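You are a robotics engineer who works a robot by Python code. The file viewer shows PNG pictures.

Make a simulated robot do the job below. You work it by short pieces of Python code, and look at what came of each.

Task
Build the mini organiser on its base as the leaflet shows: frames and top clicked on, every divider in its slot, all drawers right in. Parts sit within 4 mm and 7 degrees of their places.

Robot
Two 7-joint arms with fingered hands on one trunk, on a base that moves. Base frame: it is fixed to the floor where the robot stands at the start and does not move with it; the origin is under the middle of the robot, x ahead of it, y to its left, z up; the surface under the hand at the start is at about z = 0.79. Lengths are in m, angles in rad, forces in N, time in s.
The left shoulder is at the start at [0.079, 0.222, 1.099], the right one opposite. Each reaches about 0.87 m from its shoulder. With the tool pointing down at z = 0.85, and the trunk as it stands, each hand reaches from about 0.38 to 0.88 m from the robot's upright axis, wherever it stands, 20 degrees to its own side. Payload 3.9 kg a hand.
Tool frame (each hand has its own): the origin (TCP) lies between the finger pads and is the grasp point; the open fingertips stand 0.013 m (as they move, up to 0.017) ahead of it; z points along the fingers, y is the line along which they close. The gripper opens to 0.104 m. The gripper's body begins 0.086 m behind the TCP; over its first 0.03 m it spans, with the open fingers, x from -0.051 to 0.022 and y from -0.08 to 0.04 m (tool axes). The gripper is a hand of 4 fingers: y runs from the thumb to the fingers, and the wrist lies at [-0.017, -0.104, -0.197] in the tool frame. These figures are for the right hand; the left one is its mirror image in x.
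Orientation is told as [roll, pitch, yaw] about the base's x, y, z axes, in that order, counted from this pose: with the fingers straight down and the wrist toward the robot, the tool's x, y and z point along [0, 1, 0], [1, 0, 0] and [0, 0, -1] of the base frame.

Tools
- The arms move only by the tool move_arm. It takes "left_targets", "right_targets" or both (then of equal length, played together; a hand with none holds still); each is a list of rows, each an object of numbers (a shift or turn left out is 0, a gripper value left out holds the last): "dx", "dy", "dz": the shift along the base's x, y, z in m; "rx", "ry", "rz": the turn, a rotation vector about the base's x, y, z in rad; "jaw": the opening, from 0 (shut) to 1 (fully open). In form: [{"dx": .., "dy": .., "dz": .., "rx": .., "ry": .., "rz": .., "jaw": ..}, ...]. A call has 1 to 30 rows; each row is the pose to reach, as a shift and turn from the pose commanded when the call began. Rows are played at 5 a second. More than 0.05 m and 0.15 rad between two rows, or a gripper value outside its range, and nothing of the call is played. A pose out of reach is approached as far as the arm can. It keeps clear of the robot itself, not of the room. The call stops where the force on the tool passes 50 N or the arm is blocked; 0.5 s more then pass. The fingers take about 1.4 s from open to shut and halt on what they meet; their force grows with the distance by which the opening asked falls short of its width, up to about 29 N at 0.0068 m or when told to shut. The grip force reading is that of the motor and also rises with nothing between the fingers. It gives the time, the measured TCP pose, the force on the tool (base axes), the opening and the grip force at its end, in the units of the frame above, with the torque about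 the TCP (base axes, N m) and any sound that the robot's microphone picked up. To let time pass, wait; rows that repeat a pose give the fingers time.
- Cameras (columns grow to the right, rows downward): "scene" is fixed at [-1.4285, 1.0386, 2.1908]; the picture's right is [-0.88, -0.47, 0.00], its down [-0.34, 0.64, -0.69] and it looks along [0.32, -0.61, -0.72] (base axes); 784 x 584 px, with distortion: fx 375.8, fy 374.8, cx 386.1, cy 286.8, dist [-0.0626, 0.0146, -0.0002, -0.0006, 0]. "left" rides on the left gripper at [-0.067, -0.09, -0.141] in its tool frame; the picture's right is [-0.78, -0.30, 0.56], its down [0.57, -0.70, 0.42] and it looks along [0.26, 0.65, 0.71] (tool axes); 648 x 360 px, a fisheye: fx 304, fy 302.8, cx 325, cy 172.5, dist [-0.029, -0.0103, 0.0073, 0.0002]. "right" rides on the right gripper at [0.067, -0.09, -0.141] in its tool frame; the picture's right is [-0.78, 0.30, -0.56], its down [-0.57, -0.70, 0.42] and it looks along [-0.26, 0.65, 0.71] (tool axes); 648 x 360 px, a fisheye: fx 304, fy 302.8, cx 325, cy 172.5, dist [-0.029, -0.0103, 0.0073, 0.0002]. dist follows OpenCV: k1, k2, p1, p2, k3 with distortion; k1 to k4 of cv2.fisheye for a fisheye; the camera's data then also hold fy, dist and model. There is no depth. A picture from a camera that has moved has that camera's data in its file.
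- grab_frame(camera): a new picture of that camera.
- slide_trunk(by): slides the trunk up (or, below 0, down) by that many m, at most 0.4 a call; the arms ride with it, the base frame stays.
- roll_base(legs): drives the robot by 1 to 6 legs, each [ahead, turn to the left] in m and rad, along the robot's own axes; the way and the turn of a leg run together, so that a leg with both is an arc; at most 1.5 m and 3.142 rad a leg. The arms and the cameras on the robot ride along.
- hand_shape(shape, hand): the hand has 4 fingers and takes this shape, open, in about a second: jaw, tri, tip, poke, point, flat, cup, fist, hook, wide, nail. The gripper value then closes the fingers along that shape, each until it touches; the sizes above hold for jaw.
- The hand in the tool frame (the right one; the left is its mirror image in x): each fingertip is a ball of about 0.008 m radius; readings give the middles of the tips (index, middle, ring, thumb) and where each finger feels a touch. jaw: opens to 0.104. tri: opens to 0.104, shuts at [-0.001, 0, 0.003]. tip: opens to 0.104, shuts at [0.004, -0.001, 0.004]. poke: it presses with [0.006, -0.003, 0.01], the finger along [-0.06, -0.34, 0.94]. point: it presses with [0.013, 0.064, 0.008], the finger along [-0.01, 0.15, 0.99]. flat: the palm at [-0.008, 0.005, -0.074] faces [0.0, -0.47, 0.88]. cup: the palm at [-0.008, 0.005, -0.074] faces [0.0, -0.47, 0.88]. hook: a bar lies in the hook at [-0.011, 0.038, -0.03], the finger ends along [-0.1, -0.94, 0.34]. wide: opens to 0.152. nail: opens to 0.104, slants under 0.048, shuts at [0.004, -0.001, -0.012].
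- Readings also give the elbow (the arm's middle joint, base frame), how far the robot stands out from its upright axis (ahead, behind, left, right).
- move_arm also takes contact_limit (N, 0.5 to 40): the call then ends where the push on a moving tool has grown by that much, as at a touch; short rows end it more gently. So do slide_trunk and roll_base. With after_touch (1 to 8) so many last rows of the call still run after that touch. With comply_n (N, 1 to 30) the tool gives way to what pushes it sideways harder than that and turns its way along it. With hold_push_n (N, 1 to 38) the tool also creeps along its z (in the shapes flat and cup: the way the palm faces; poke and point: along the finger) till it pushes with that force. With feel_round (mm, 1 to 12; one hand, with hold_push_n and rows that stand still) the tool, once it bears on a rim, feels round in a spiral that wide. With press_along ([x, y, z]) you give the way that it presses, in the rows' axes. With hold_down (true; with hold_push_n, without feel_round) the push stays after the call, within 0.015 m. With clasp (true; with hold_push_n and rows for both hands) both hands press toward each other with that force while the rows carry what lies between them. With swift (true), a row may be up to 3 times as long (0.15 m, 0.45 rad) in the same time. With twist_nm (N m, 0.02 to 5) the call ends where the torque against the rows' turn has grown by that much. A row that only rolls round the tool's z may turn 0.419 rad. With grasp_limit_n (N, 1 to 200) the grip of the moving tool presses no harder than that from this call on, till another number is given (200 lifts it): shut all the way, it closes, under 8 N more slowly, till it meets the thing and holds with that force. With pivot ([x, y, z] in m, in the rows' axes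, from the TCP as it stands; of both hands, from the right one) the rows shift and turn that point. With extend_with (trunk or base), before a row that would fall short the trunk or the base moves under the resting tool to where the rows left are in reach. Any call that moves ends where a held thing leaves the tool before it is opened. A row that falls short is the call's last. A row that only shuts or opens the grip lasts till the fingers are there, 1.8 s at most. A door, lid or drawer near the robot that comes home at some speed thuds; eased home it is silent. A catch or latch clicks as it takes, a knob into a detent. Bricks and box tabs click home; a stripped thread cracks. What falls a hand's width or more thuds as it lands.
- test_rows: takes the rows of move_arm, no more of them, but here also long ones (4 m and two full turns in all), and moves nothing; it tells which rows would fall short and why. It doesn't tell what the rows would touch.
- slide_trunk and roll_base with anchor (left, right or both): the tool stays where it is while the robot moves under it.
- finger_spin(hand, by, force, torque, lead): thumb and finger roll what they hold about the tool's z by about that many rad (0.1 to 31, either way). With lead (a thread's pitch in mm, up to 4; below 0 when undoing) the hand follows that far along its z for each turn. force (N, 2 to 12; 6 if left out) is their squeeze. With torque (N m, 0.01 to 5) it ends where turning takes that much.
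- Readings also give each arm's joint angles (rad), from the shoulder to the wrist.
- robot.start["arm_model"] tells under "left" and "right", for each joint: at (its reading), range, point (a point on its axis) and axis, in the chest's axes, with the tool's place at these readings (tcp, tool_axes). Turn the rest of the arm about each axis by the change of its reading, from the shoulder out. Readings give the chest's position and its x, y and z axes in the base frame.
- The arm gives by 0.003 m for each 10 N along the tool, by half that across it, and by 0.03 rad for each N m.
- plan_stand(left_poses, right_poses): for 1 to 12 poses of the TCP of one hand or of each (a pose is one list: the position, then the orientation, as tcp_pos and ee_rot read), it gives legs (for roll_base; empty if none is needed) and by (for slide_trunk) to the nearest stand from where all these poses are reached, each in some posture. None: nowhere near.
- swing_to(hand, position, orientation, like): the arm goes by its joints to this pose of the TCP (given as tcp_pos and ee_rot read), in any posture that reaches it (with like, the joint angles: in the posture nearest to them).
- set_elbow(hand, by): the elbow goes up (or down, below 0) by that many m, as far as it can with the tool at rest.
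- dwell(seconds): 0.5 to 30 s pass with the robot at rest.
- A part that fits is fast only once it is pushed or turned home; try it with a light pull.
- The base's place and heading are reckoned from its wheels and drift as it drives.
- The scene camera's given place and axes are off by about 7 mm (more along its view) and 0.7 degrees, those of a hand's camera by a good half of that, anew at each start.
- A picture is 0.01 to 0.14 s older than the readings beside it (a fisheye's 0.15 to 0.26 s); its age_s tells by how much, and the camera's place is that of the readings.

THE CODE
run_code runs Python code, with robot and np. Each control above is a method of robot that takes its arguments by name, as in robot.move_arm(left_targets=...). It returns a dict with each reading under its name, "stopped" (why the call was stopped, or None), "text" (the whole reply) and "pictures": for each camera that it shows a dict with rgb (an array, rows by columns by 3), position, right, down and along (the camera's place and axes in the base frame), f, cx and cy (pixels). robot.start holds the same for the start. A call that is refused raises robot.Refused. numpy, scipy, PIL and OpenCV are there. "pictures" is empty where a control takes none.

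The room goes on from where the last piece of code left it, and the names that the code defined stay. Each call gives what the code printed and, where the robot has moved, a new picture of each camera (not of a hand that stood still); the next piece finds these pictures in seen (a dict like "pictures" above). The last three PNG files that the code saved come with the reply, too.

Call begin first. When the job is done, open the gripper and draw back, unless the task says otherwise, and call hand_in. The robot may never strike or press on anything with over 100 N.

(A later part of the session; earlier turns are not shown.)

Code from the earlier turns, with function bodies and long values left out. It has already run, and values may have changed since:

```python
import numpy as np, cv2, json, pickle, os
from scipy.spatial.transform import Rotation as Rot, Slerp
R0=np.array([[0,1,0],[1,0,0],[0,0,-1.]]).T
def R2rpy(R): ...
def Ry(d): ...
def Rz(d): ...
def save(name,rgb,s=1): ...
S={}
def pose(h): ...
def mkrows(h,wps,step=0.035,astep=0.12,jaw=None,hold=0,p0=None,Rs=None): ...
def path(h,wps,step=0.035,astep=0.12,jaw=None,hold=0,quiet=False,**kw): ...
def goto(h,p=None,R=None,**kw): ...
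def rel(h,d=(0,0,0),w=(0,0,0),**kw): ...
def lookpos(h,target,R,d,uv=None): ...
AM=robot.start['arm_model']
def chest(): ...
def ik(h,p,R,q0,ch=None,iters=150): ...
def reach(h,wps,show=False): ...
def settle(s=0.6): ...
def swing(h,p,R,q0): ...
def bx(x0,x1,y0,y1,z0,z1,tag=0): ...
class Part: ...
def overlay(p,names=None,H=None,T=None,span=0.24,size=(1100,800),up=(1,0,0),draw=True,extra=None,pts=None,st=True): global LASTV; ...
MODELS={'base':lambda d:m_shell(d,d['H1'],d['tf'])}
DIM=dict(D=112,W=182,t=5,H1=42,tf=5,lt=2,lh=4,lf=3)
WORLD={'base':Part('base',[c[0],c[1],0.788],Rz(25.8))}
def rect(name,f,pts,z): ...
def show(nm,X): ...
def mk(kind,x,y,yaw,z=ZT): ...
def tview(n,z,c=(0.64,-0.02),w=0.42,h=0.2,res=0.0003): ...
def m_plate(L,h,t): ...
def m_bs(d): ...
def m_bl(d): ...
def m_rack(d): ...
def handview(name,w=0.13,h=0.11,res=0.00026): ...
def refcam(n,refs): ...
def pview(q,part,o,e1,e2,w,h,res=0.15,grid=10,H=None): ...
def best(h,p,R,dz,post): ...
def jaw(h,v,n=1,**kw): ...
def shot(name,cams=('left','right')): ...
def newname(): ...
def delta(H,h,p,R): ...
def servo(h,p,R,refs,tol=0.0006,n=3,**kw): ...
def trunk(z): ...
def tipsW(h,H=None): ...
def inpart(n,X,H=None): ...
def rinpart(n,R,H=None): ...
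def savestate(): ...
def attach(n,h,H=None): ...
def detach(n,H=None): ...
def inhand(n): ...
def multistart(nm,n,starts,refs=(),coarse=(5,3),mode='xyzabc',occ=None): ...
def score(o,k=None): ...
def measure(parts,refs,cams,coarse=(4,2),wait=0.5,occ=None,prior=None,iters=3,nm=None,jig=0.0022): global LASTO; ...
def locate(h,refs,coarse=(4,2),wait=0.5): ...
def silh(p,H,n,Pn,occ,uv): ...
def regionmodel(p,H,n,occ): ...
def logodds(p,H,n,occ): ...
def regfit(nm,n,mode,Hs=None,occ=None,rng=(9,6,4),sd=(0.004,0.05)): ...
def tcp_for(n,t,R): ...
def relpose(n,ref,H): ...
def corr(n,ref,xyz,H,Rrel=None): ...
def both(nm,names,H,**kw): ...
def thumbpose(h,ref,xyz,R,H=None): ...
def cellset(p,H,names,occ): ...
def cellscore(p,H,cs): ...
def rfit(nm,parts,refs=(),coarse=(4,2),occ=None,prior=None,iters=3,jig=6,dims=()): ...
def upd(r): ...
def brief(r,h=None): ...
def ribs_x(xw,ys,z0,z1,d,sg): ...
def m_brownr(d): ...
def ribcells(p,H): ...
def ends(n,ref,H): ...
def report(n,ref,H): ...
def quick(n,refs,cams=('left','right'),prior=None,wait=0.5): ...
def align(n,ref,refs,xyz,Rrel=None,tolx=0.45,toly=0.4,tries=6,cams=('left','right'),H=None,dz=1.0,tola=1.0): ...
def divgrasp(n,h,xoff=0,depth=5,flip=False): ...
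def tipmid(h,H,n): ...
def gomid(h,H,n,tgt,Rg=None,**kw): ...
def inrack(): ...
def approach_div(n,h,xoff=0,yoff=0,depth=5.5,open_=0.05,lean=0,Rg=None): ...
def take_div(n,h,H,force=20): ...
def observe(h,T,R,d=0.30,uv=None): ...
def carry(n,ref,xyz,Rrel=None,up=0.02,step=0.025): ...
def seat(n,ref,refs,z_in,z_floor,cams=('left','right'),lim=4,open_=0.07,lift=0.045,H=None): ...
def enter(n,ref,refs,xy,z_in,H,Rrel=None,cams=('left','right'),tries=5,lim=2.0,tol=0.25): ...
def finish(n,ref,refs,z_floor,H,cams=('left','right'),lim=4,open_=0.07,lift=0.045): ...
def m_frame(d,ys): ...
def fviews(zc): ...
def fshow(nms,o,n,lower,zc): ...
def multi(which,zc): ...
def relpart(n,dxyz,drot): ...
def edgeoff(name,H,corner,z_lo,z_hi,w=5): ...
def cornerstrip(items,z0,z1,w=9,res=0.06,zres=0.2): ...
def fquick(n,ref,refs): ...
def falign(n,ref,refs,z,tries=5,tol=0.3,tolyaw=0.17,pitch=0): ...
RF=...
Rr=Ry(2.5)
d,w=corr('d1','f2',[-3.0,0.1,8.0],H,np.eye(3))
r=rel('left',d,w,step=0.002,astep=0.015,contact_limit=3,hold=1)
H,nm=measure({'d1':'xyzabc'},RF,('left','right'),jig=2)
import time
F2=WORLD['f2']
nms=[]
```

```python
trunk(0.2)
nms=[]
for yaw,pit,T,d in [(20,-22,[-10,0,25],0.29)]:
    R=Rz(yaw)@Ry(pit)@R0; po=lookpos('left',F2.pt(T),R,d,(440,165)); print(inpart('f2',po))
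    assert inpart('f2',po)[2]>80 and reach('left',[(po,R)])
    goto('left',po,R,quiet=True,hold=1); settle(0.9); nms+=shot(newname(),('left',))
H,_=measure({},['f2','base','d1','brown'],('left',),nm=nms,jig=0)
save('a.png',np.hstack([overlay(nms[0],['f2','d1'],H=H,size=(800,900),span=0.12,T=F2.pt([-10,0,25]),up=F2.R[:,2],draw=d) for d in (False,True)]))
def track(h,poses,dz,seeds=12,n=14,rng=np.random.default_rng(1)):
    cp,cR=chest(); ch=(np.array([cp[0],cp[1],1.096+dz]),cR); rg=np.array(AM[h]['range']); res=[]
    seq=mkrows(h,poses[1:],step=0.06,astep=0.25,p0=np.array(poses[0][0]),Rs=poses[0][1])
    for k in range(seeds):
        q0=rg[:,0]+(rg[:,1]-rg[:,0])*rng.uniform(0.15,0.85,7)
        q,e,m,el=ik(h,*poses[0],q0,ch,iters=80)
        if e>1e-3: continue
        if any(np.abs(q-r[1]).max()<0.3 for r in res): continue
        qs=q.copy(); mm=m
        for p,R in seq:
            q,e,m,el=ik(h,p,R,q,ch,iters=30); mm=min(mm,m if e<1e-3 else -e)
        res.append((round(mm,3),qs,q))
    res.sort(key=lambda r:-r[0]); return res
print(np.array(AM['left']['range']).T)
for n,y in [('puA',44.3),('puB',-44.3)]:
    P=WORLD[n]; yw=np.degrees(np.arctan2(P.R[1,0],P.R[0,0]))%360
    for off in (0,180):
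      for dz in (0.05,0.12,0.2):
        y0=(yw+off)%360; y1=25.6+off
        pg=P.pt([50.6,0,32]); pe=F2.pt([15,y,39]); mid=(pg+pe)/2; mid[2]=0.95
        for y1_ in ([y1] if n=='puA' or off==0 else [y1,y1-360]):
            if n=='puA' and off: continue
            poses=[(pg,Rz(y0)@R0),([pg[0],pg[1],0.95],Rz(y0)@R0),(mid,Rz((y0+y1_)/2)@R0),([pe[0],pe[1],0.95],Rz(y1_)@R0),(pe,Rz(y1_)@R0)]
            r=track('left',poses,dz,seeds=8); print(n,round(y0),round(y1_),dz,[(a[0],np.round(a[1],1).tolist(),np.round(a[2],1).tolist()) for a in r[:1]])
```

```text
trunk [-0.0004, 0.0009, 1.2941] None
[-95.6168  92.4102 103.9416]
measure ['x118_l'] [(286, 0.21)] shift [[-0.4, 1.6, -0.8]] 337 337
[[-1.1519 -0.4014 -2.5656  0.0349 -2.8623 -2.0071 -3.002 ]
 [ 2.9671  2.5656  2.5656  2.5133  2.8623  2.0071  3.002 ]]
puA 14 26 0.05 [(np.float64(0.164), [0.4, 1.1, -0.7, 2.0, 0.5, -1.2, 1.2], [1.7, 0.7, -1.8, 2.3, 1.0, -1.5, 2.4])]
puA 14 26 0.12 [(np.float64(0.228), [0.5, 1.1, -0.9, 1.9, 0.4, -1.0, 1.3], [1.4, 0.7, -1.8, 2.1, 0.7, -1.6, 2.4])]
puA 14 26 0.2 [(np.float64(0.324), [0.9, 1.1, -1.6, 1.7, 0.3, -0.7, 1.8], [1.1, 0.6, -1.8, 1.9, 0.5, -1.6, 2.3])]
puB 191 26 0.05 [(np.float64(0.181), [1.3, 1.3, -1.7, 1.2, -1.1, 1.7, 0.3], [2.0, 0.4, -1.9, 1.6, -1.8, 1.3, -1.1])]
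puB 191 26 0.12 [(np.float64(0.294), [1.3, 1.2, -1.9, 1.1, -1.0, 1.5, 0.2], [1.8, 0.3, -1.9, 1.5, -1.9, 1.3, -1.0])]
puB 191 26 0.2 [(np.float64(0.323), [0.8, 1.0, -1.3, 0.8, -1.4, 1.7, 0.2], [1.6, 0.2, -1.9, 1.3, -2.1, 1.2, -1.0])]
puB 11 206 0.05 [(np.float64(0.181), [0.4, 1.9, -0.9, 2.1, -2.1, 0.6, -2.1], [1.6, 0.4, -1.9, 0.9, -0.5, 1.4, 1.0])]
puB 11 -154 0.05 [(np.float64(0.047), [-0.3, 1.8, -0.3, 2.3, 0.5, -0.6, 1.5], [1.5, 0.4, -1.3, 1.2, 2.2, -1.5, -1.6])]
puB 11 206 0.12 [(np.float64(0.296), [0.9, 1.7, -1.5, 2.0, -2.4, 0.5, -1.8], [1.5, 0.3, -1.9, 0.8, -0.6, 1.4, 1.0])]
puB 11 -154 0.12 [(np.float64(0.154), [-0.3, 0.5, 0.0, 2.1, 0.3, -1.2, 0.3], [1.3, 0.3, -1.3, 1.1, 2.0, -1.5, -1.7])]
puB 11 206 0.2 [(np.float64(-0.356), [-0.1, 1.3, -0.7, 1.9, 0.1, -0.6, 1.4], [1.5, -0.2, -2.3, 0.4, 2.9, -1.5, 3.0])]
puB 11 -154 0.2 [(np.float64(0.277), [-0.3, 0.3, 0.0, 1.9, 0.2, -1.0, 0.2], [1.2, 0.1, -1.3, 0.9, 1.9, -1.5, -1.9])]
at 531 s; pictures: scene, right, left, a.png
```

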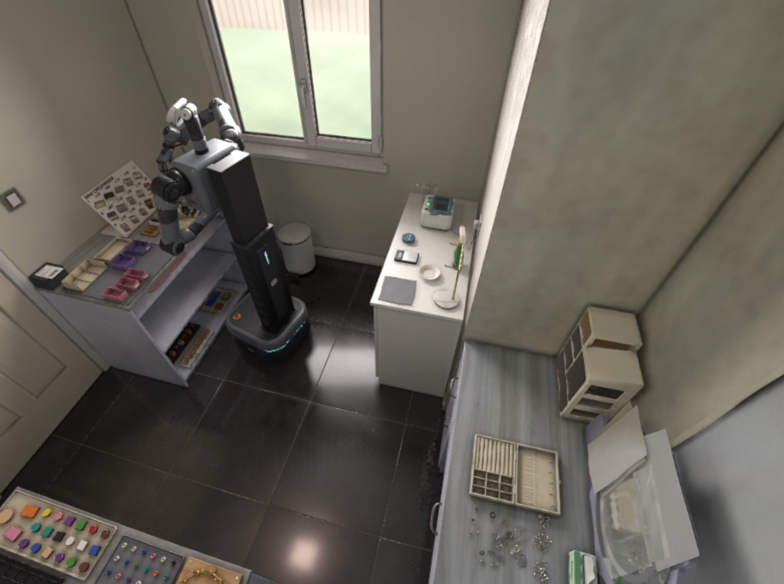

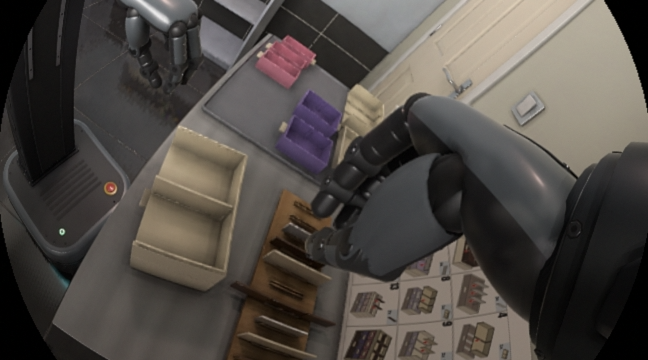

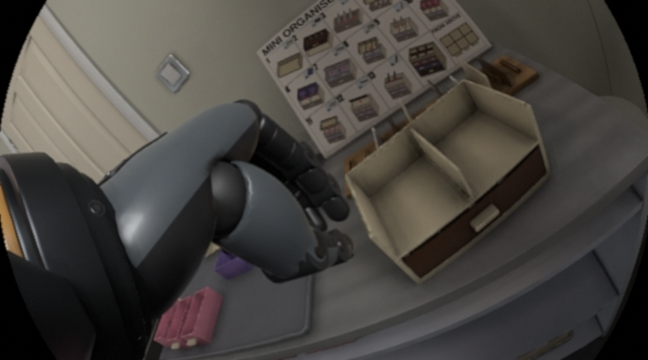

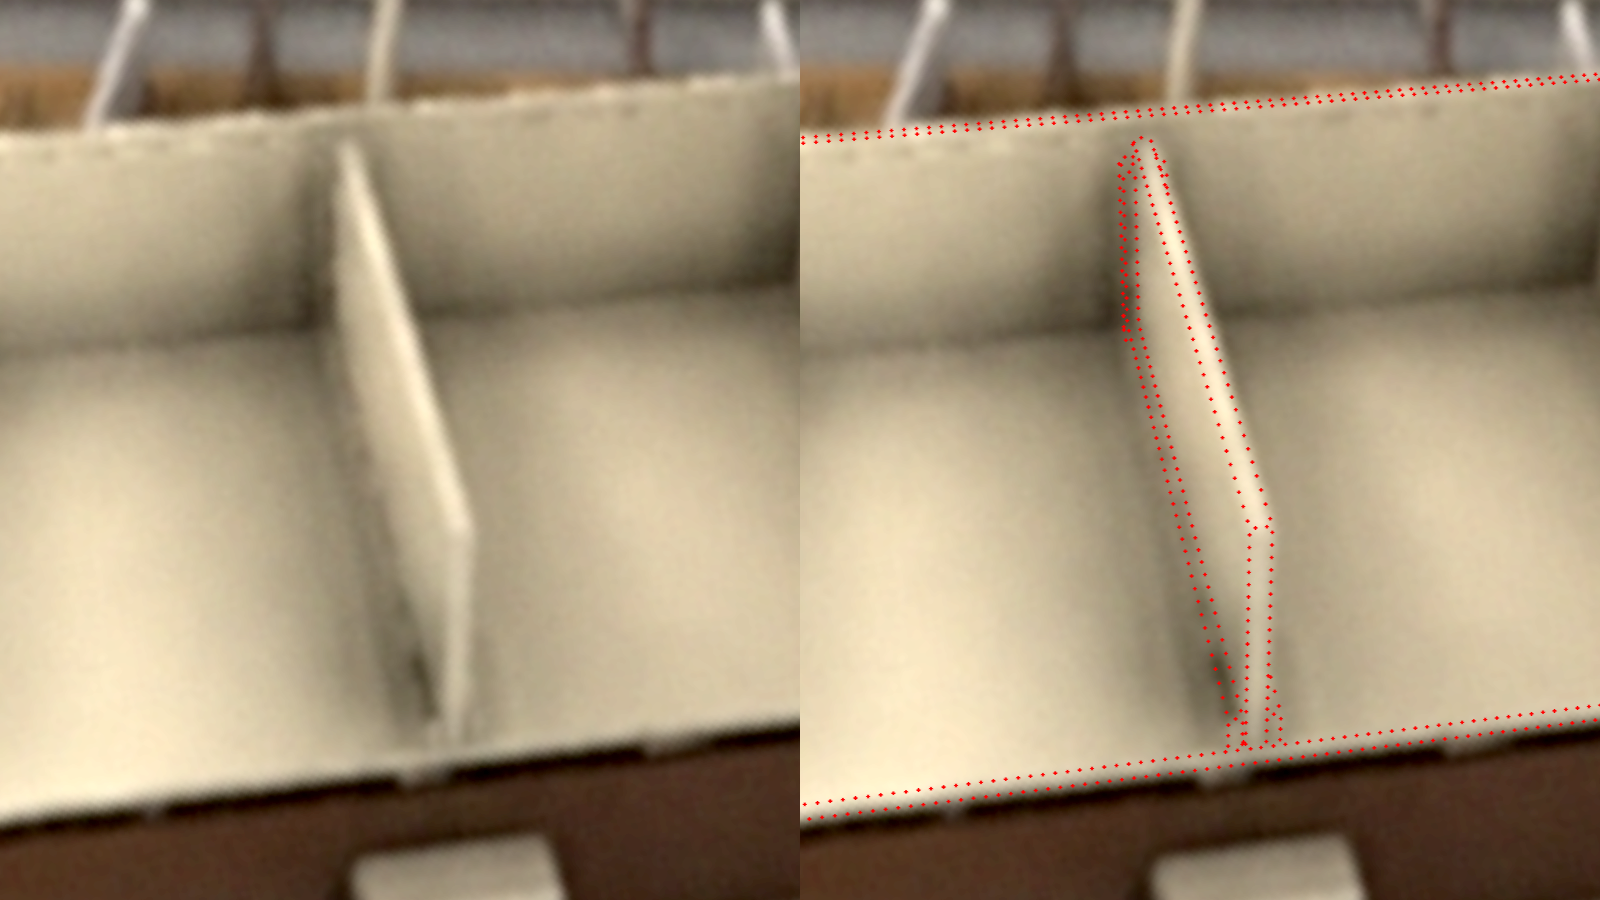

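```python
print(S['left_fingertips'],S['left_joint angles'])
for n,y,zl in [('puA',44.3,0),('k1',-58,46),('k2',0,46),('k3',58,46)]:
    P=WORLD[n]; yw=np.degrees(np.arctan2(P.R[1,0],P.R[0,0]))
    for y0,y1 in ([(yw-180,-154.4),(yw+180,205.6)] if n!='k3' else [(yw+180,-154.4),(yw+180,205.6)]):
      for dz in (0.05,0.12,0.2):
        pg=P.pt([50.6,0,32]); pe=F2.pt([20,y,39+zl]); mid=(pg+pe)/2; zt=0.95+zl*1e-3; mid[2]=zt
        poses=[(pg,Rz(y0)@R0),([pg[0],pg[1],zt-0.03],Rz(y0)@R0),(mid,Rz((y0+y1)/2)@R0),([pe[0],pe[1],zt],Rz(y1)@R0),(pe,Rz(y1)@R0)]
        r=track('left',poses,dz,seeds=8); print(n,round(y0),round(y1),dz,[(float(a[0]),np.round(a[1],1).tolist(),np.round(a[2],1).tolist()) for a in r[:1]])
```

```text
[[-0.0078, 0.0112, 0.0038], [0.0108, 0.0114, 0.0038], [0.0298, -0.0069, -0.0542], [0.0001, -0.0125, 0.0029]] [0.12, 0.351, -1.417, 2.03, -0.88, -1.861, 1.592]
puA -166 -154 0.05 [(0.152, [1.4, 0.7, -1.7, 0.9, 2.2, -1.8, -2.6], [1.5, 0.7, -1.4, 1.6, 2.2, -1.4, -1.6])]
puA -166 -154 0.12 [(0.207, [1.3, 0.5, -1.5, 0.6, 2.0, -1.8, -2.7], [1.4, 0.6, -1.5, 1.5, 2.2, -1.3, -1.7])]
puA -166 -154 0.2 []
puA 194 206 0.05 [(0.151, [1.4, 0.7, -1.6, 0.9, 2.2, -1.8, -2.6], [1.5, 0.7, -1.4, 1.6, 2.2, -1.4, -1.6])]
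puA 194 206 0.12 []
puA 194 206 0.2 []
k1 -166 -154 0.05 [(0.109, [1.1, 1.5, -1.6, 1.4, -1.1, 1.7, 0.2], [1.7, 0.3, -1.9, 0.9, -0.5, 1.5, 1.0])]
k1 -166 -154 0.12 [(0.267, [1.2, 1.4, -1.8, 1.6, 2.1, -1.5, -2.6], [1.5, 0.3, -1.4, 1.1, 2.2, -1.5, -1.7])]
k1 -166 -154 0.2 [(0.342, [0.8, 1.2, -1.4, 1.0, -1.3, 1.5, 0.1], [1.4, 0.1, -1.9, 0.5, -0.6, 1.5, 0.9])]
k1 194 206 0.05 [(0.125, [1.3, 1.5, -1.9, 1.4, -1.0, 1.6, 0.2], [1.7, 0.3, -1.9, 0.9, -0.5, 1.5, 1.0])]
k1 194 206 0.12 [(0.265, [1.2, 1.4, -1.7, 1.6, 2.0, -1.5, -2.6], [1.5, 0.3, -1.4, 1.1, 2.2, -1.5, -1.7])]
k1 194 206 0.2 [(0.398, [1.0, 1.2, -1.8, 1.0, -1.0, 1.4, 0.1], [1.4, 0.1, -1.9, 0.5, -0.6, 1.5, 0.9])]
k2 -166 -154 0.05 [(0.08, [1.3, 1.5, -1.9, 1.3, -1.1, 1.6, 0.0], [1.7, 0.6, -1.8, 1.2, -0.5, 1.4, 1.1])]
k2 -166 -154 0.12 [(0.209, [1.0, 1.5, -1.6, 1.5, 2.0, -1.5, -2.8], [1.4, 0.5, -1.4, 1.4, 2.2, -1.4, -1.7])]
k2 -166 -154 0.2 [(0.369, [0.9, 1.2, -1.8, 0.9, -1.0, 1.5, -0.1], [1.4, 0.4, -1.8, 0.9, -0.8, 1.4, 1.0])]
k2 194 206 0.05 [(0.073, [1.2, 1.6, -1.7, 1.3, -1.1, 1.7, 0.0], [1.7, 0.6, -1.8, 1.2, -0.5, 1.4, 1.1])]
k2 194 206 0.12 [(0.226, [1.1, 1.4, -1.9, 1.1, -1.0, 1.5, -0.0], [1.5, 0.5, -1.8, 1.1, -0.6, 1.4, 1.0])]
k2 194 206 0.2 [(0.368, [0.9, 1.2, -1.8, 0.9, -1.0, 1.5, -0.1], [1.4, 0.4, -1.8, 0.9, -0.8, 1.4, 1.0])]
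k3 13 -154 0.05 [(0.233, [-0.4, 0.3, 1.1, 1.9, -2.2, 1.5, 2.5], [1.5, 0.8, -1.5, 1.4, -0.8, 1.5, 1.2])]
k3 13 -154 0.12 [(0.337, [-0.7, 0.5, 0.8, 1.8, -2.0, 1.0, 2.6], [1.3, 0.7, -1.5, 1.3, -1.0, 1.5, 1.2])]
k3 13 -154 0.2 [(0.395, [-0.3, 0.1, 1.0, 1.7, -2.3, 1.2, 2.2], [1.1, 0.6, -1.4, 1.1, -1.1, 1.5, 1.1])]
k3 13 206 0.05 [(-0.168, [1.5, 0.5, 2.2, 1.9, -0.8, -1.5, -2.0], [2.3, -0.4, 2.6, 1.4, -1.7, -1.9, 3.0])]
k3 13 206 0.12 [(-0.597, [-0.7, 0.4, 0.6, 2.1, 0.8, -1.1, -0.2], [2.2, -0.4, 2.6, 1.3, -1.7, -1.8, 3.0])]
k3 13 206 0.2 [(-0.264, [0.9, 0.1, 2.1, 1.8, -0.2, -1.5, -1.7], [2.0, -0.4, 2.6, 1.6, 1.5, 1.6, -0.1])]
at 531 s; pictures: none, as the robot has not moved
```

```python
P=WORLD['puB']; Rg=P.R@Rz(180)@R0
pg=P.pt([50.6,0,32]); p0,Rn=pose('left')
wps=[([p0[0],p0[1],0.95],Rn),([pg[0]-0.04,pg[1]+0.02,0.93],Rg)]
assert reach('left',wps+[(pg,Rg)])
path('left',wps,jaw=0.12,hold=1); settle(1.0); n1=shot(newname(),('left',))
goto('left',pg+[-0.01,0.06,0.06],Rz(-25)@Rg,hold=1); settle(1.0); n1+=shot(newname(),('left',))
RT=['top','f3','k1','k2']
H,_=measure({'puB':'xyc','puA':'xyc'},RT,('left',),nm=n1,jig=4)
o=LASTO
save('a.png',np.hstack([overlay(n,['puB','puA','top'],H=o['H'][i],size=(800,700),span=0.26) for i,n in enumerate(n1)]))
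print(S['left_joint angles'])
```

```text
t=534.5 | l p=[418.9, 404.0, 929.8] rpy=[-0.1, -0.1, 10.5] F=[-0.2, 0.2, -0.6] gap=11.5 gf=0.0
t=536.8 | l p=[447.5, 445.7, 887.8] rpy=[0.1, 0.3, -13.9] F=[-0.1, -0.5, 0.5] gap=11.5 gf=0.1
measure ['x119_l', 'x120_l'] [(713, 0.12), (690, 0.12)] shift [[28.7, 40.8, -43.1]] 1167 1167 1167 1167 1167 1167 1167 1167
   puB [509.  393.2 794.3] [   0.      0.   -169.29] moved [0.1 0.  0. ] [0. 0. 0.] se [0.  0.  0.  0.  0.  0.9]
   puA [534.6 270.1 794.3] [ 0.    0.   13.58] moved [0.1 0.  0. ] [ 0.   0.  -0.1] se [0.1 0.1 0.  0.  0.  1.1]
[-0.037, 1.696, -0.819, 1.927, 0.614, -0.129, 0.855]
at 538 s; pictures: scene, left, a.png
```

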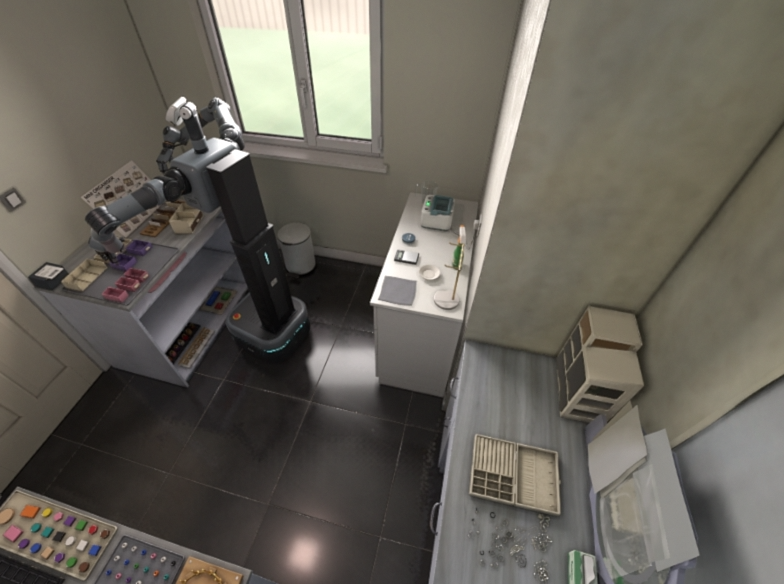

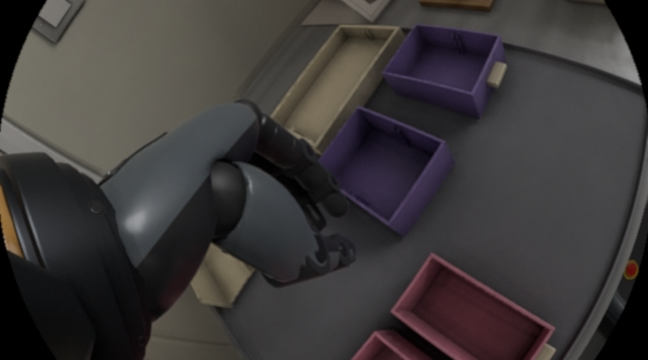

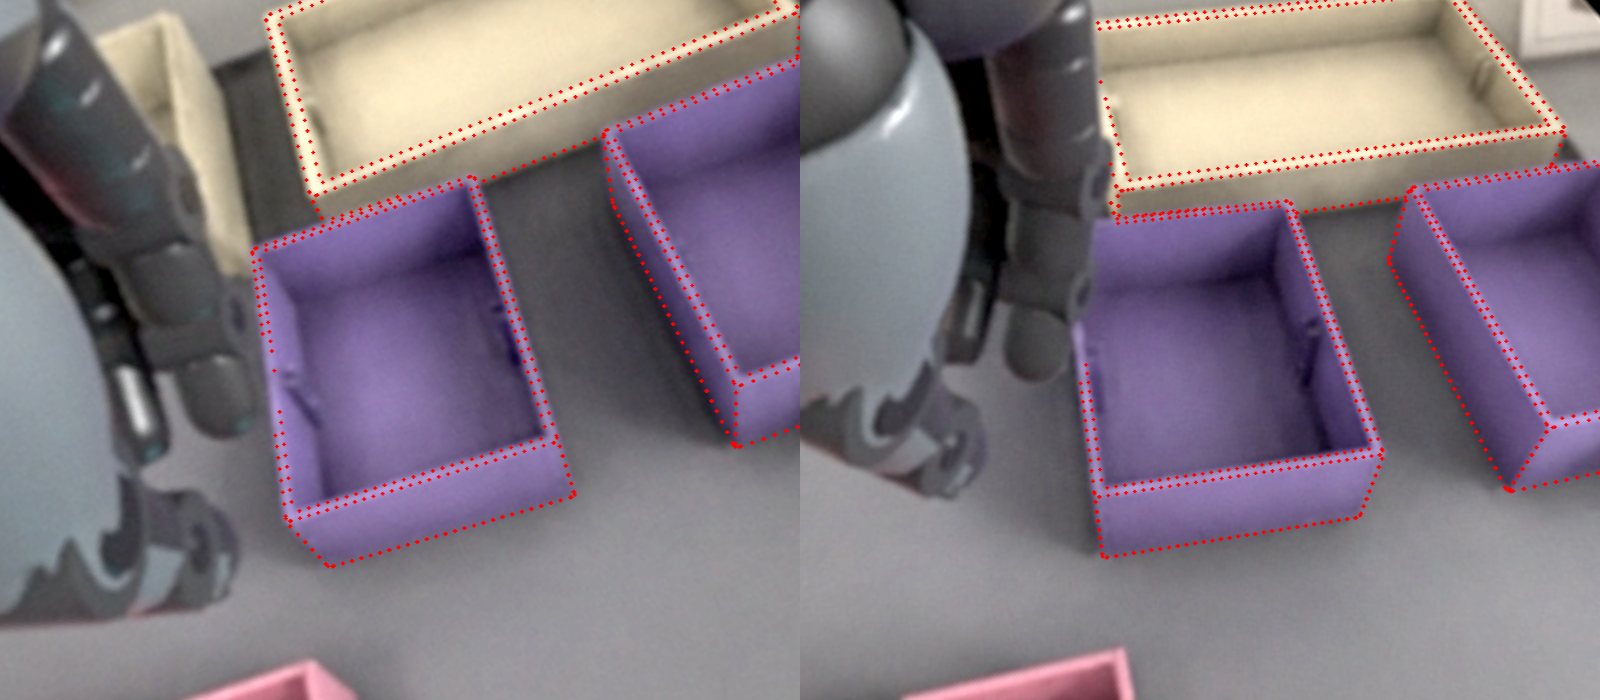

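```python
P=WORLD['puB']; Rg=P.R@Rz(180)@R0; pg=P.pt([50.6,0,32])
goto('left',pg+[0,0,0.09],Rg,quiet=True)
swing('left',pg+[0,0,0.085],Rg,[-0.3,0.3,0.0,1.9,0.2,-1.0,0.2])
def turnpath(p0,y0,p1,y1,zt,pitch=0,n=4):
    w=[([p0[0],p0[1],zt],Rz(y0)@Ry(pitch)@R0)]
    for i in range(1,n+1):
        p=np.array(p0)+(np.array(p1)-np.array(p0))*i/n; w.append(([p[0],p[1],zt],Rz(y0+(y1-y0)*i/n)@Ry(pitch)@R0))
    return w
pe=F2.pt([18,-44.3,39])
print(reach('left',[(pg,Rg)]+turnpath(pg,10.7,pe,-154.4,0.945)+[(pe,Rz(-154.4)@R0)],show=True))
print(S['right_tcp_pos'])
```

```text
plan [-0.3   0.53  0.    2.11  0.29 -1.15  0.4 ] 0.0 0.4 [0.0084 0.3694 1.056 ]
t=541.2 | l p=[459.8, 384.0, 912.1] rpy=[0.1, -0.2, 10.5] F=[0.3, -0.7, 0.0] gap=11.5 gf=0.0
[-0.305, 0.539, 0.007, 2.128, 0.295, -1.155, 0.401]
left hand would fall short: row 6, 7 (row 6: the arm would meet the other arm; short by 0.011 m and 0.07 rad; another posture of the arm reaches the last pose; with extend_with the robot looks for a place from which the rows are in reach)
left 
False
[0.568, -0.1092, 1.0735]
at 541 s; pictures: scene, left
```

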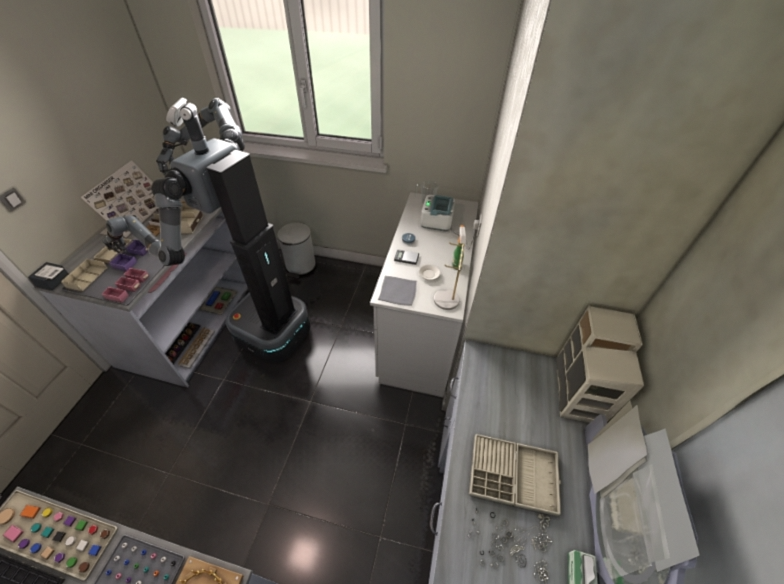

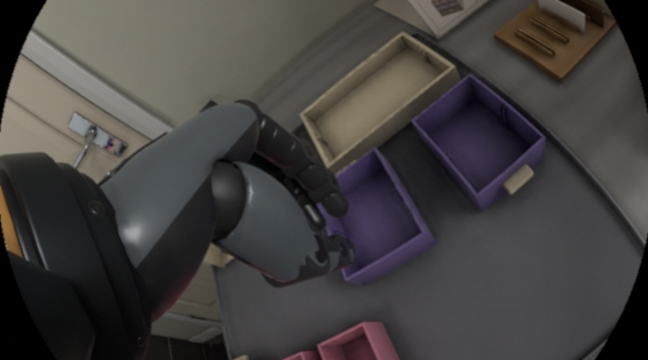

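```python
print({k:(inpart('base',v[0]) if hasattr(v[0],'__len__') else v[0], np.round(np.degrees(R2rpy(v[1]))),v[2:]) for k,v in fviews(80).items()})
Ro=Rz(45)@Ry(-22)@R0; T=F2.pt([-35,-44,35]); po=lookpos('right',T,Ro,0.29,(215,160)); print(inpart('f2',po),po)
p0,Rn=pose('right')
wps=[([0.48,-0.25,1.03],Rz(70)@Ry(-10)@R0),(po,Ro)]
if reach('right',wps,show=True):
    path('right',wps,hold=1); print(S['right_joint angles'])
    print(reach('left',[(pg,Rg)]+turnpath(pg,10.7,pe,-154.4,0.945)+[(pe,Rz(-154.4)@R0)],show=True))
```

```text
{'side': (array([  0., -70.,  80.]), array([ 14., -12.,  78.]), (0.25, (195, 170))), 'diag': (array([-30., -50.,  80.]), array([ 12., -22.,  48.]), (0.27, (195, 170))), 'front': (array([-55., -45.,  80.]), array([  8., -26.,  22.]), (0.27, (190, 170)))}
[-100.7212 -153.9353  109.937 ] [ 0.4461 -0.2169  0.9452]
every row is in reach
right 
t=544.5 | r p=[447.0, -218.1, 946.4] rpy=[-0.1, -22.2, 45.3] F=[0.0, 0.3, -0.1] gap=6.9 gf=0.0
[-0.232, 1.428, -0.468, 2.288, 0.963, -0.14, 0.012]
every row is in reach
left 
True
at 545 s; pictures: scene, right
```

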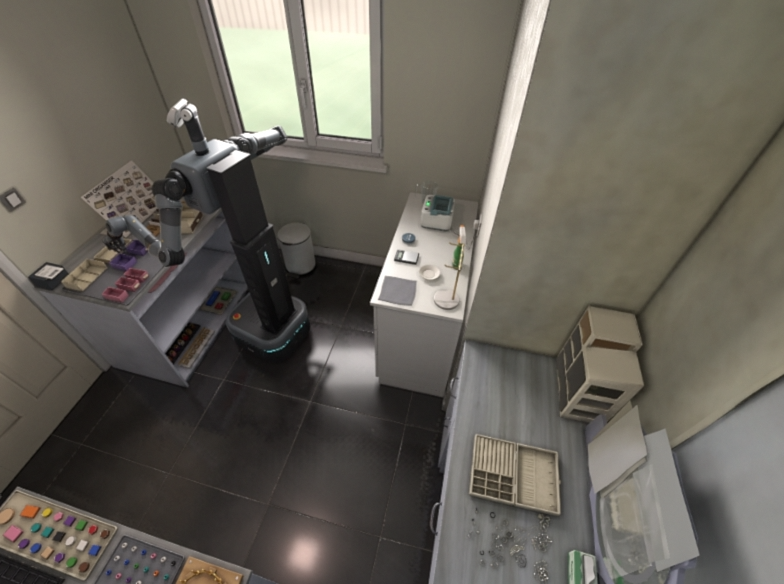

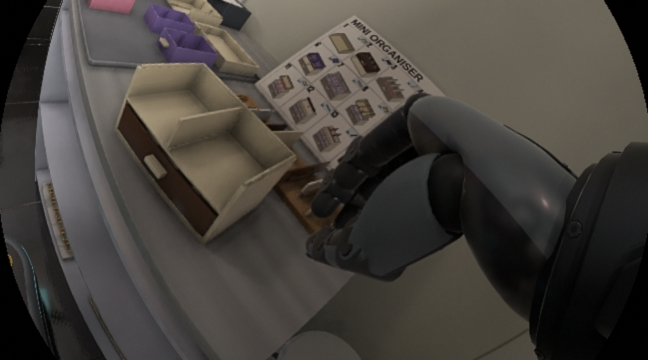

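```python
def m_purpler(d):
    B=list(MODELS['purple'](d)); yi=d['uw']/2-d['dt']
    for s in(1,-1):
        for c in(1,-1): B.append(bx(c*d['rc']-d['rt']/2+d['ux'],c*d['rc']+d['rt']/2+d['ux'],s*(yi+0.5),s*(yi-d['rp']),2,d['rz']))
    return B
DIM['ux']=0.0; MODELS['purpler']=m_purpler
for n in('puA','puB'): WORLD[n].kind='purpler'
def astride(n,h,Rg,refs,x=50.6,y=0,ztop=37,depth=8):
    goto(h,WORLD[n].pt([x,y,ztop+28]),Rg,step=0.02,hold=1,quiet=True); settle(0.8)
    H,_=locate(h,refs); gomid(h,H,n,[x,y,ztop+11],Rg,step=0.006,contact_limit=2.5,quiet=True)
    for i in range(3):
        H,_=locate(h,refs,coarse=(2,)); m=tipmid(h,H,n); print('  mid',m,'gap',S[h+'_finger_gap'])
        if abs(m[0]-x)<1.2 and abs(m[1]-y)<1.2: break
        gomid(h,H,n,[m[0]+(x-m[0])*0.7,m[1]+(y-m[1])*0.7,m[2]],quiet=True)
    r=gomid(h,H,n,[x,y,ztop-depth],Rg,step=0.004,contact_limit=2.0)
    H,nm=locate(h,refs,coarse=(2,)); print('  mid',tipmid(h,H,n),rinpart(n,H[h][1]@R0.T)); return H,nm
H,nm=astride('puB','left',Rg,['puB','puA','top'])
save('a.png',overlay(nm,['puB','puA'],H=H,span=0.22,size=(900,700)))
```

```text
locate x121_l 628 rms 0.15 shift [ 0.7 -1.1  0.3] [ 0.04 -0.05  0.08] 516 516
locate x122_l 642 rms 0.16 shift [ 0.8 -1.4  0.6] [ 0.04 -0.09  0.06] 513 513
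  mid [50.2832  0.0757 48.1653] gap 0.0115
t=549.7 | l p=[460.5, 381.5, 826.7] rpy=[0.0, 0.1, 10.4] F=[0.1, 0.1, -0.6] gap=11.5 gf=0.0
locate x123_l 653 rms 0.15 shift [-0.7  0.3  0. ] [ 0.03 -0.11 -0.06] 523 523
  mid [50.6243  0.6662 28.9034] [  0.0111  -0.0518 179.773 ]
at 550 s; pictures: scene, left, a.png
```

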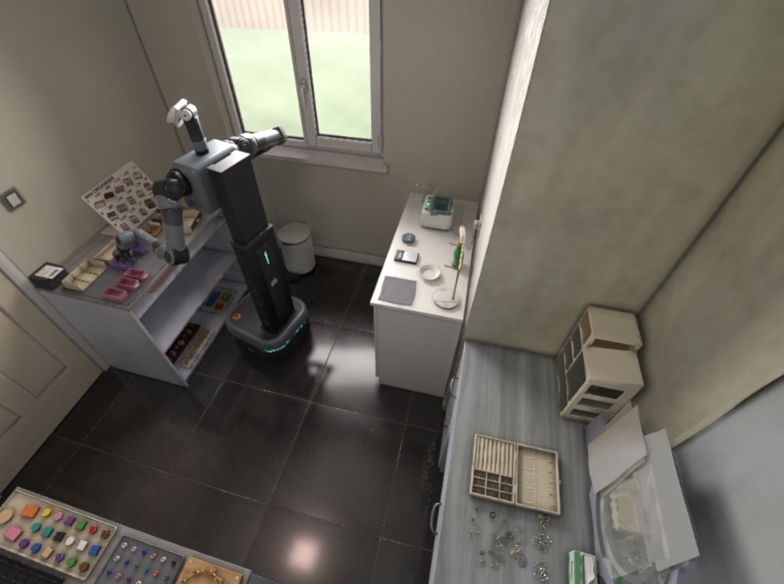

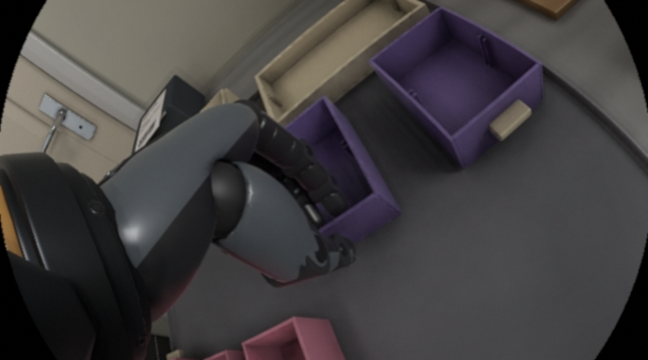

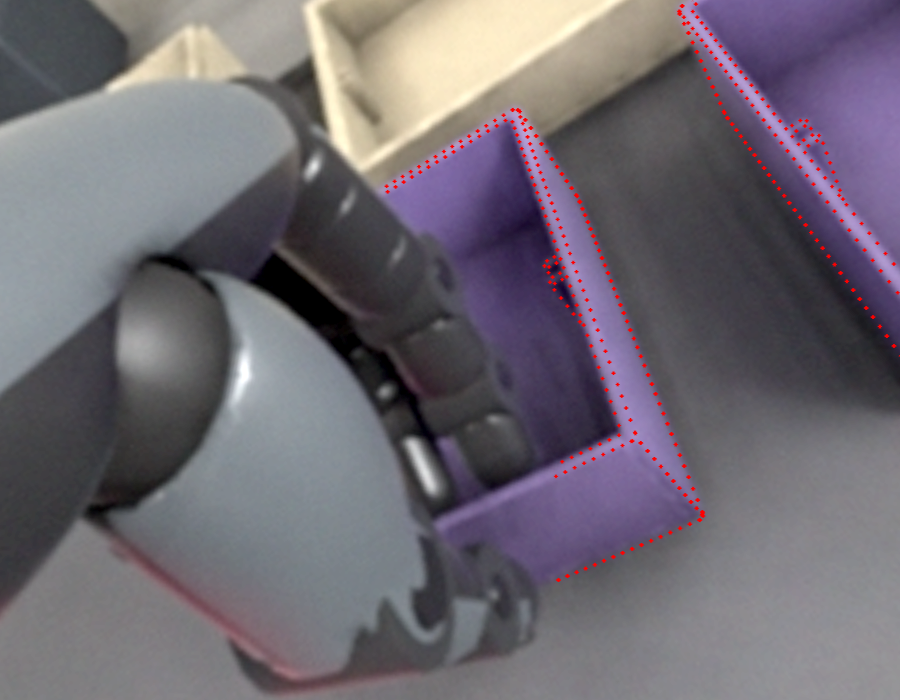

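```python
r=jaw('left',0.0,3,grasp_limit_n=200); brief(r,'left'); attach('puB','left',H); print(inhand('puB'))
r=rel('left',[0,0,0.012],step=0.004,hold=1,contact_limit=5)
H,nm=measure({'puB':'xyzabc'},['puA','top'],('left',),jig=4); print(inhand('puB'))
save('a.png',overlay(nm[0],['puB','puA'],H=H,span=0.22,size=(900,700)))
settle(2.0); H,nm=quick('puB',['puA','top'],('left',))
```

```text
t=551.7 | l p=[460.4, 381.5, 826.9] rpy=[0.1, -0.1, 10.4] F=[0.32, -0.13, 0.18] gap=0.1 gf=28.7 | touch [[-7, 2, 3], [11, 2, 4], None, [1, 0, 2]]
t=[ 2.1 50.5 32.5] R=[-180.     0.1  -90.2]
t=552.8 | l p=[458.8, 382.8, 839.3] rpy=[0.1, 0.1, 10.5] F=[-0.5, 0.4, -0.1] gap=0.1 gf=29.3 | touch [[-9, 3, 3], [11, 2, 3], None, [1, 0, 4]]
measure ['x124_l'] [(635, 0.14)] shift [[0.5, 0.3, 0.3]] 504 504 516 516 516 508 508 516
   puB [506.7 396.  801.5] [   0.42   -5.44 -166.81] moved [ 2.3 -1.1  5.3] [ 5.3 -0.6 -2.5] se [0.1 0.3 0.4 2.6 2.  1.2]
t=[ 4.5 49.4 37.8] R=[-179.5    5.3  -92.7]
x125_l [0.15] t=[ 5.1 49.  38.3] R=[-179.8    5.9  -93.6]
at 556 s; pictures: scene, left, a.png
```

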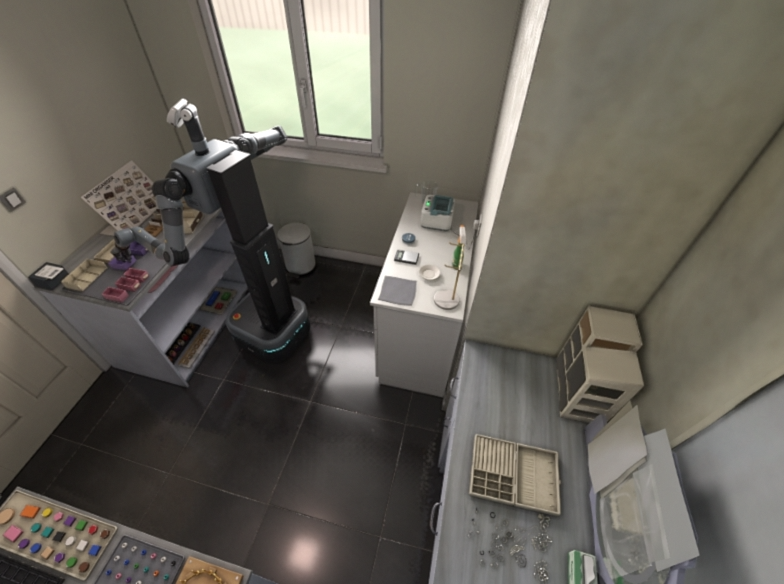

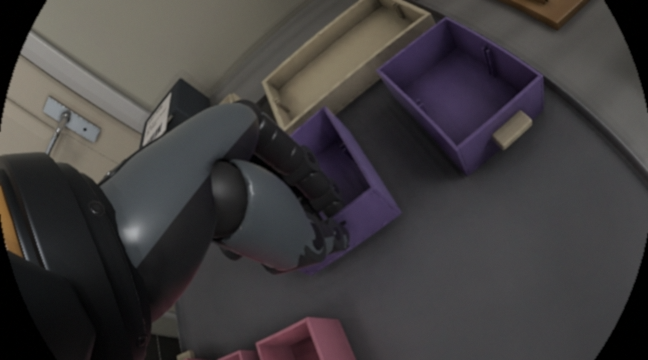

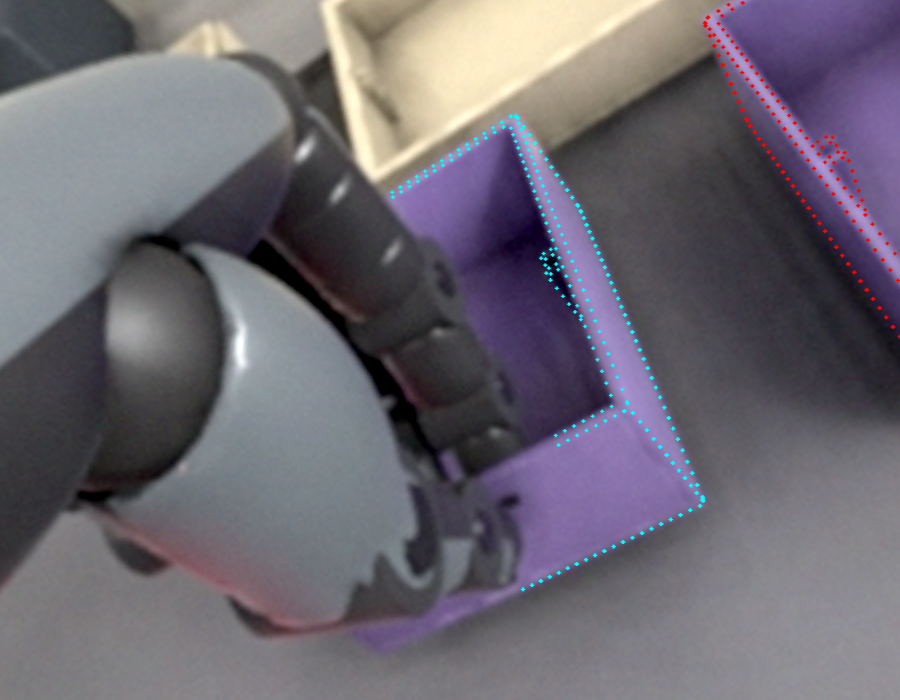

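```python
r=rel('left',[0,0,0.007],step=0.004,hold=1,contact_limit=5)
for i in range(4):
    H,nm=quick('puB',['puA','top'],('left',),wait=2.0); print(np.round(WORLD['puB'].pt([-51.75,0,0],H)*1000,1), np.round(inpart('puB',tipsW('left',H),H)[[0,1,3]],1).tolist())
```

```text
t=556.6 | l p=[458.9, 382.7, 844.2] rpy=[0.0, 0.2, 10.5] F=[-0.3, -0.6, -0.5] gap=0.1 gf=28.6 | touch [[-8, 4, 3], [11, 2, 4], None, [-1, 0, 2]]
x126_l [0.16] t=[ 5.1 48.8 38.4] R=[-179.8    6.1  -93.7][556.6 408.8 801.7] [[45.5, 9.9, 29.7], [45.7, -8.1, 29.9], [57.1, 2.0, 30.4]]
x127_l [0.16] t=[ 5.1 48.8 38.5] R=[-179.8    6.1  -93.7][556.5 408.8 801.6] [[45.5, 10.0, 29.7], [45.7, -8.1, 29.9], [57.1, 2.0, 30.4]]
x128_l [0.16] t=[ 5.3 48.6 38.5] R=[-179.7    6.1  -94.2][556.2 409.4 801.6] [[44.6, 9.3, 32.0], [45.8, -7.8, 29.6], [58.6, 2.2, 30.1]]
x129_l [0.16] t=[ 5.3 48.6 38.5] R=[-179.7    6.1  -94.2][556.2 409.4 801.5] [[44.7, 9.3, 32.0], [45.9, -7.8, 29.6], [58.7, 2.2, 30.1]]
at 565 s; pictures: scene, left
```

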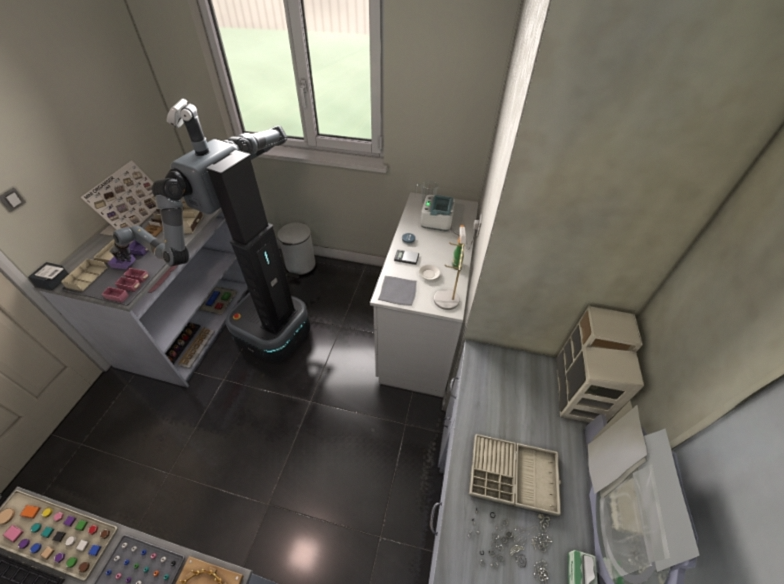

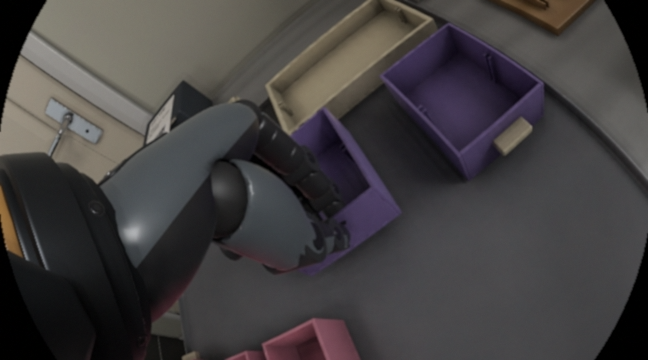

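```python
def carryturn(n,ref,xyz,zt,y0,dyaw,step=0.022,astep=0.08):
    h=WORLD[n].hand; p1,R1=tcp_for(n,WORLD[ref].pt(xyz),WORLD[ref].R); p0,Rn=pose(h)
    Ra=Rz(-dyaw)@R1; w=[([p0[0],p0[1],zt],Ra)]
    for i in range(1,5):
        p=p0+(p1-p0)*i/4; w.append(([p[0],p[1],zt],Rz(dyaw*i/4)@Ra))
    w.append((p1,R1)); assert Rot.from_matrix(Ra@Rn.T).magnitude()<0.3; assert reach(h,w)
    return path(h,w,step=step,astep=astep,hold=1)
r=carryturn('puB','f2',[-38,-44.4,58],0.95,10.7,-169)
settle(0.6); RF=['f2','base','brown','d1']
H,nm=measure({'puB':'xyzabc'},RF,('left','right'),jig=4); print(inhand('puB'),relpose('puB','f2',H)); print(S['left_joint angles'])
save('a.png',both(nm,['puB','f2','d1'],H,span=0.25))
```

```text
t=574.9 | l p=[500.2, -66.1, 927.3] rpy=[0.6, -5.9, -158.5] F=[-0.3, 0.1, -1.1] gap=0.1 gf=28.7 | touch [[-8, 3, 3], [11, 2, 2], None, [0, 0, 3]]
measure ['x130_l', 'x130_r'] [(589, 0.16), (531, 0.16)] shift [[-0.2, -0.3, -1.2], [-0.3, 0.7, -0.9]] 804 804 804 804 804 804 804 804
   puB [456.  -89.2 893.9] [ 0.49 -1.3  25.32] moved [-0.9 -1.7 -0.6] [ 0.9 -0.6  0.6] se [0.  0.1 0.1 1.6 1.3 0.8]
t=[ 4.5 46.9 37.9] R=[-179.1    7.1  -93.6] (array([-36.4781, -43.1719,  58.595 ]), array([ 0.4915, -1.2988, -0.349 ]))
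[1.152, 0.141, -1.016, 0.897, 1.766, -1.726, -1.85]
at 576 s; pictures: scene, left, a.png
```

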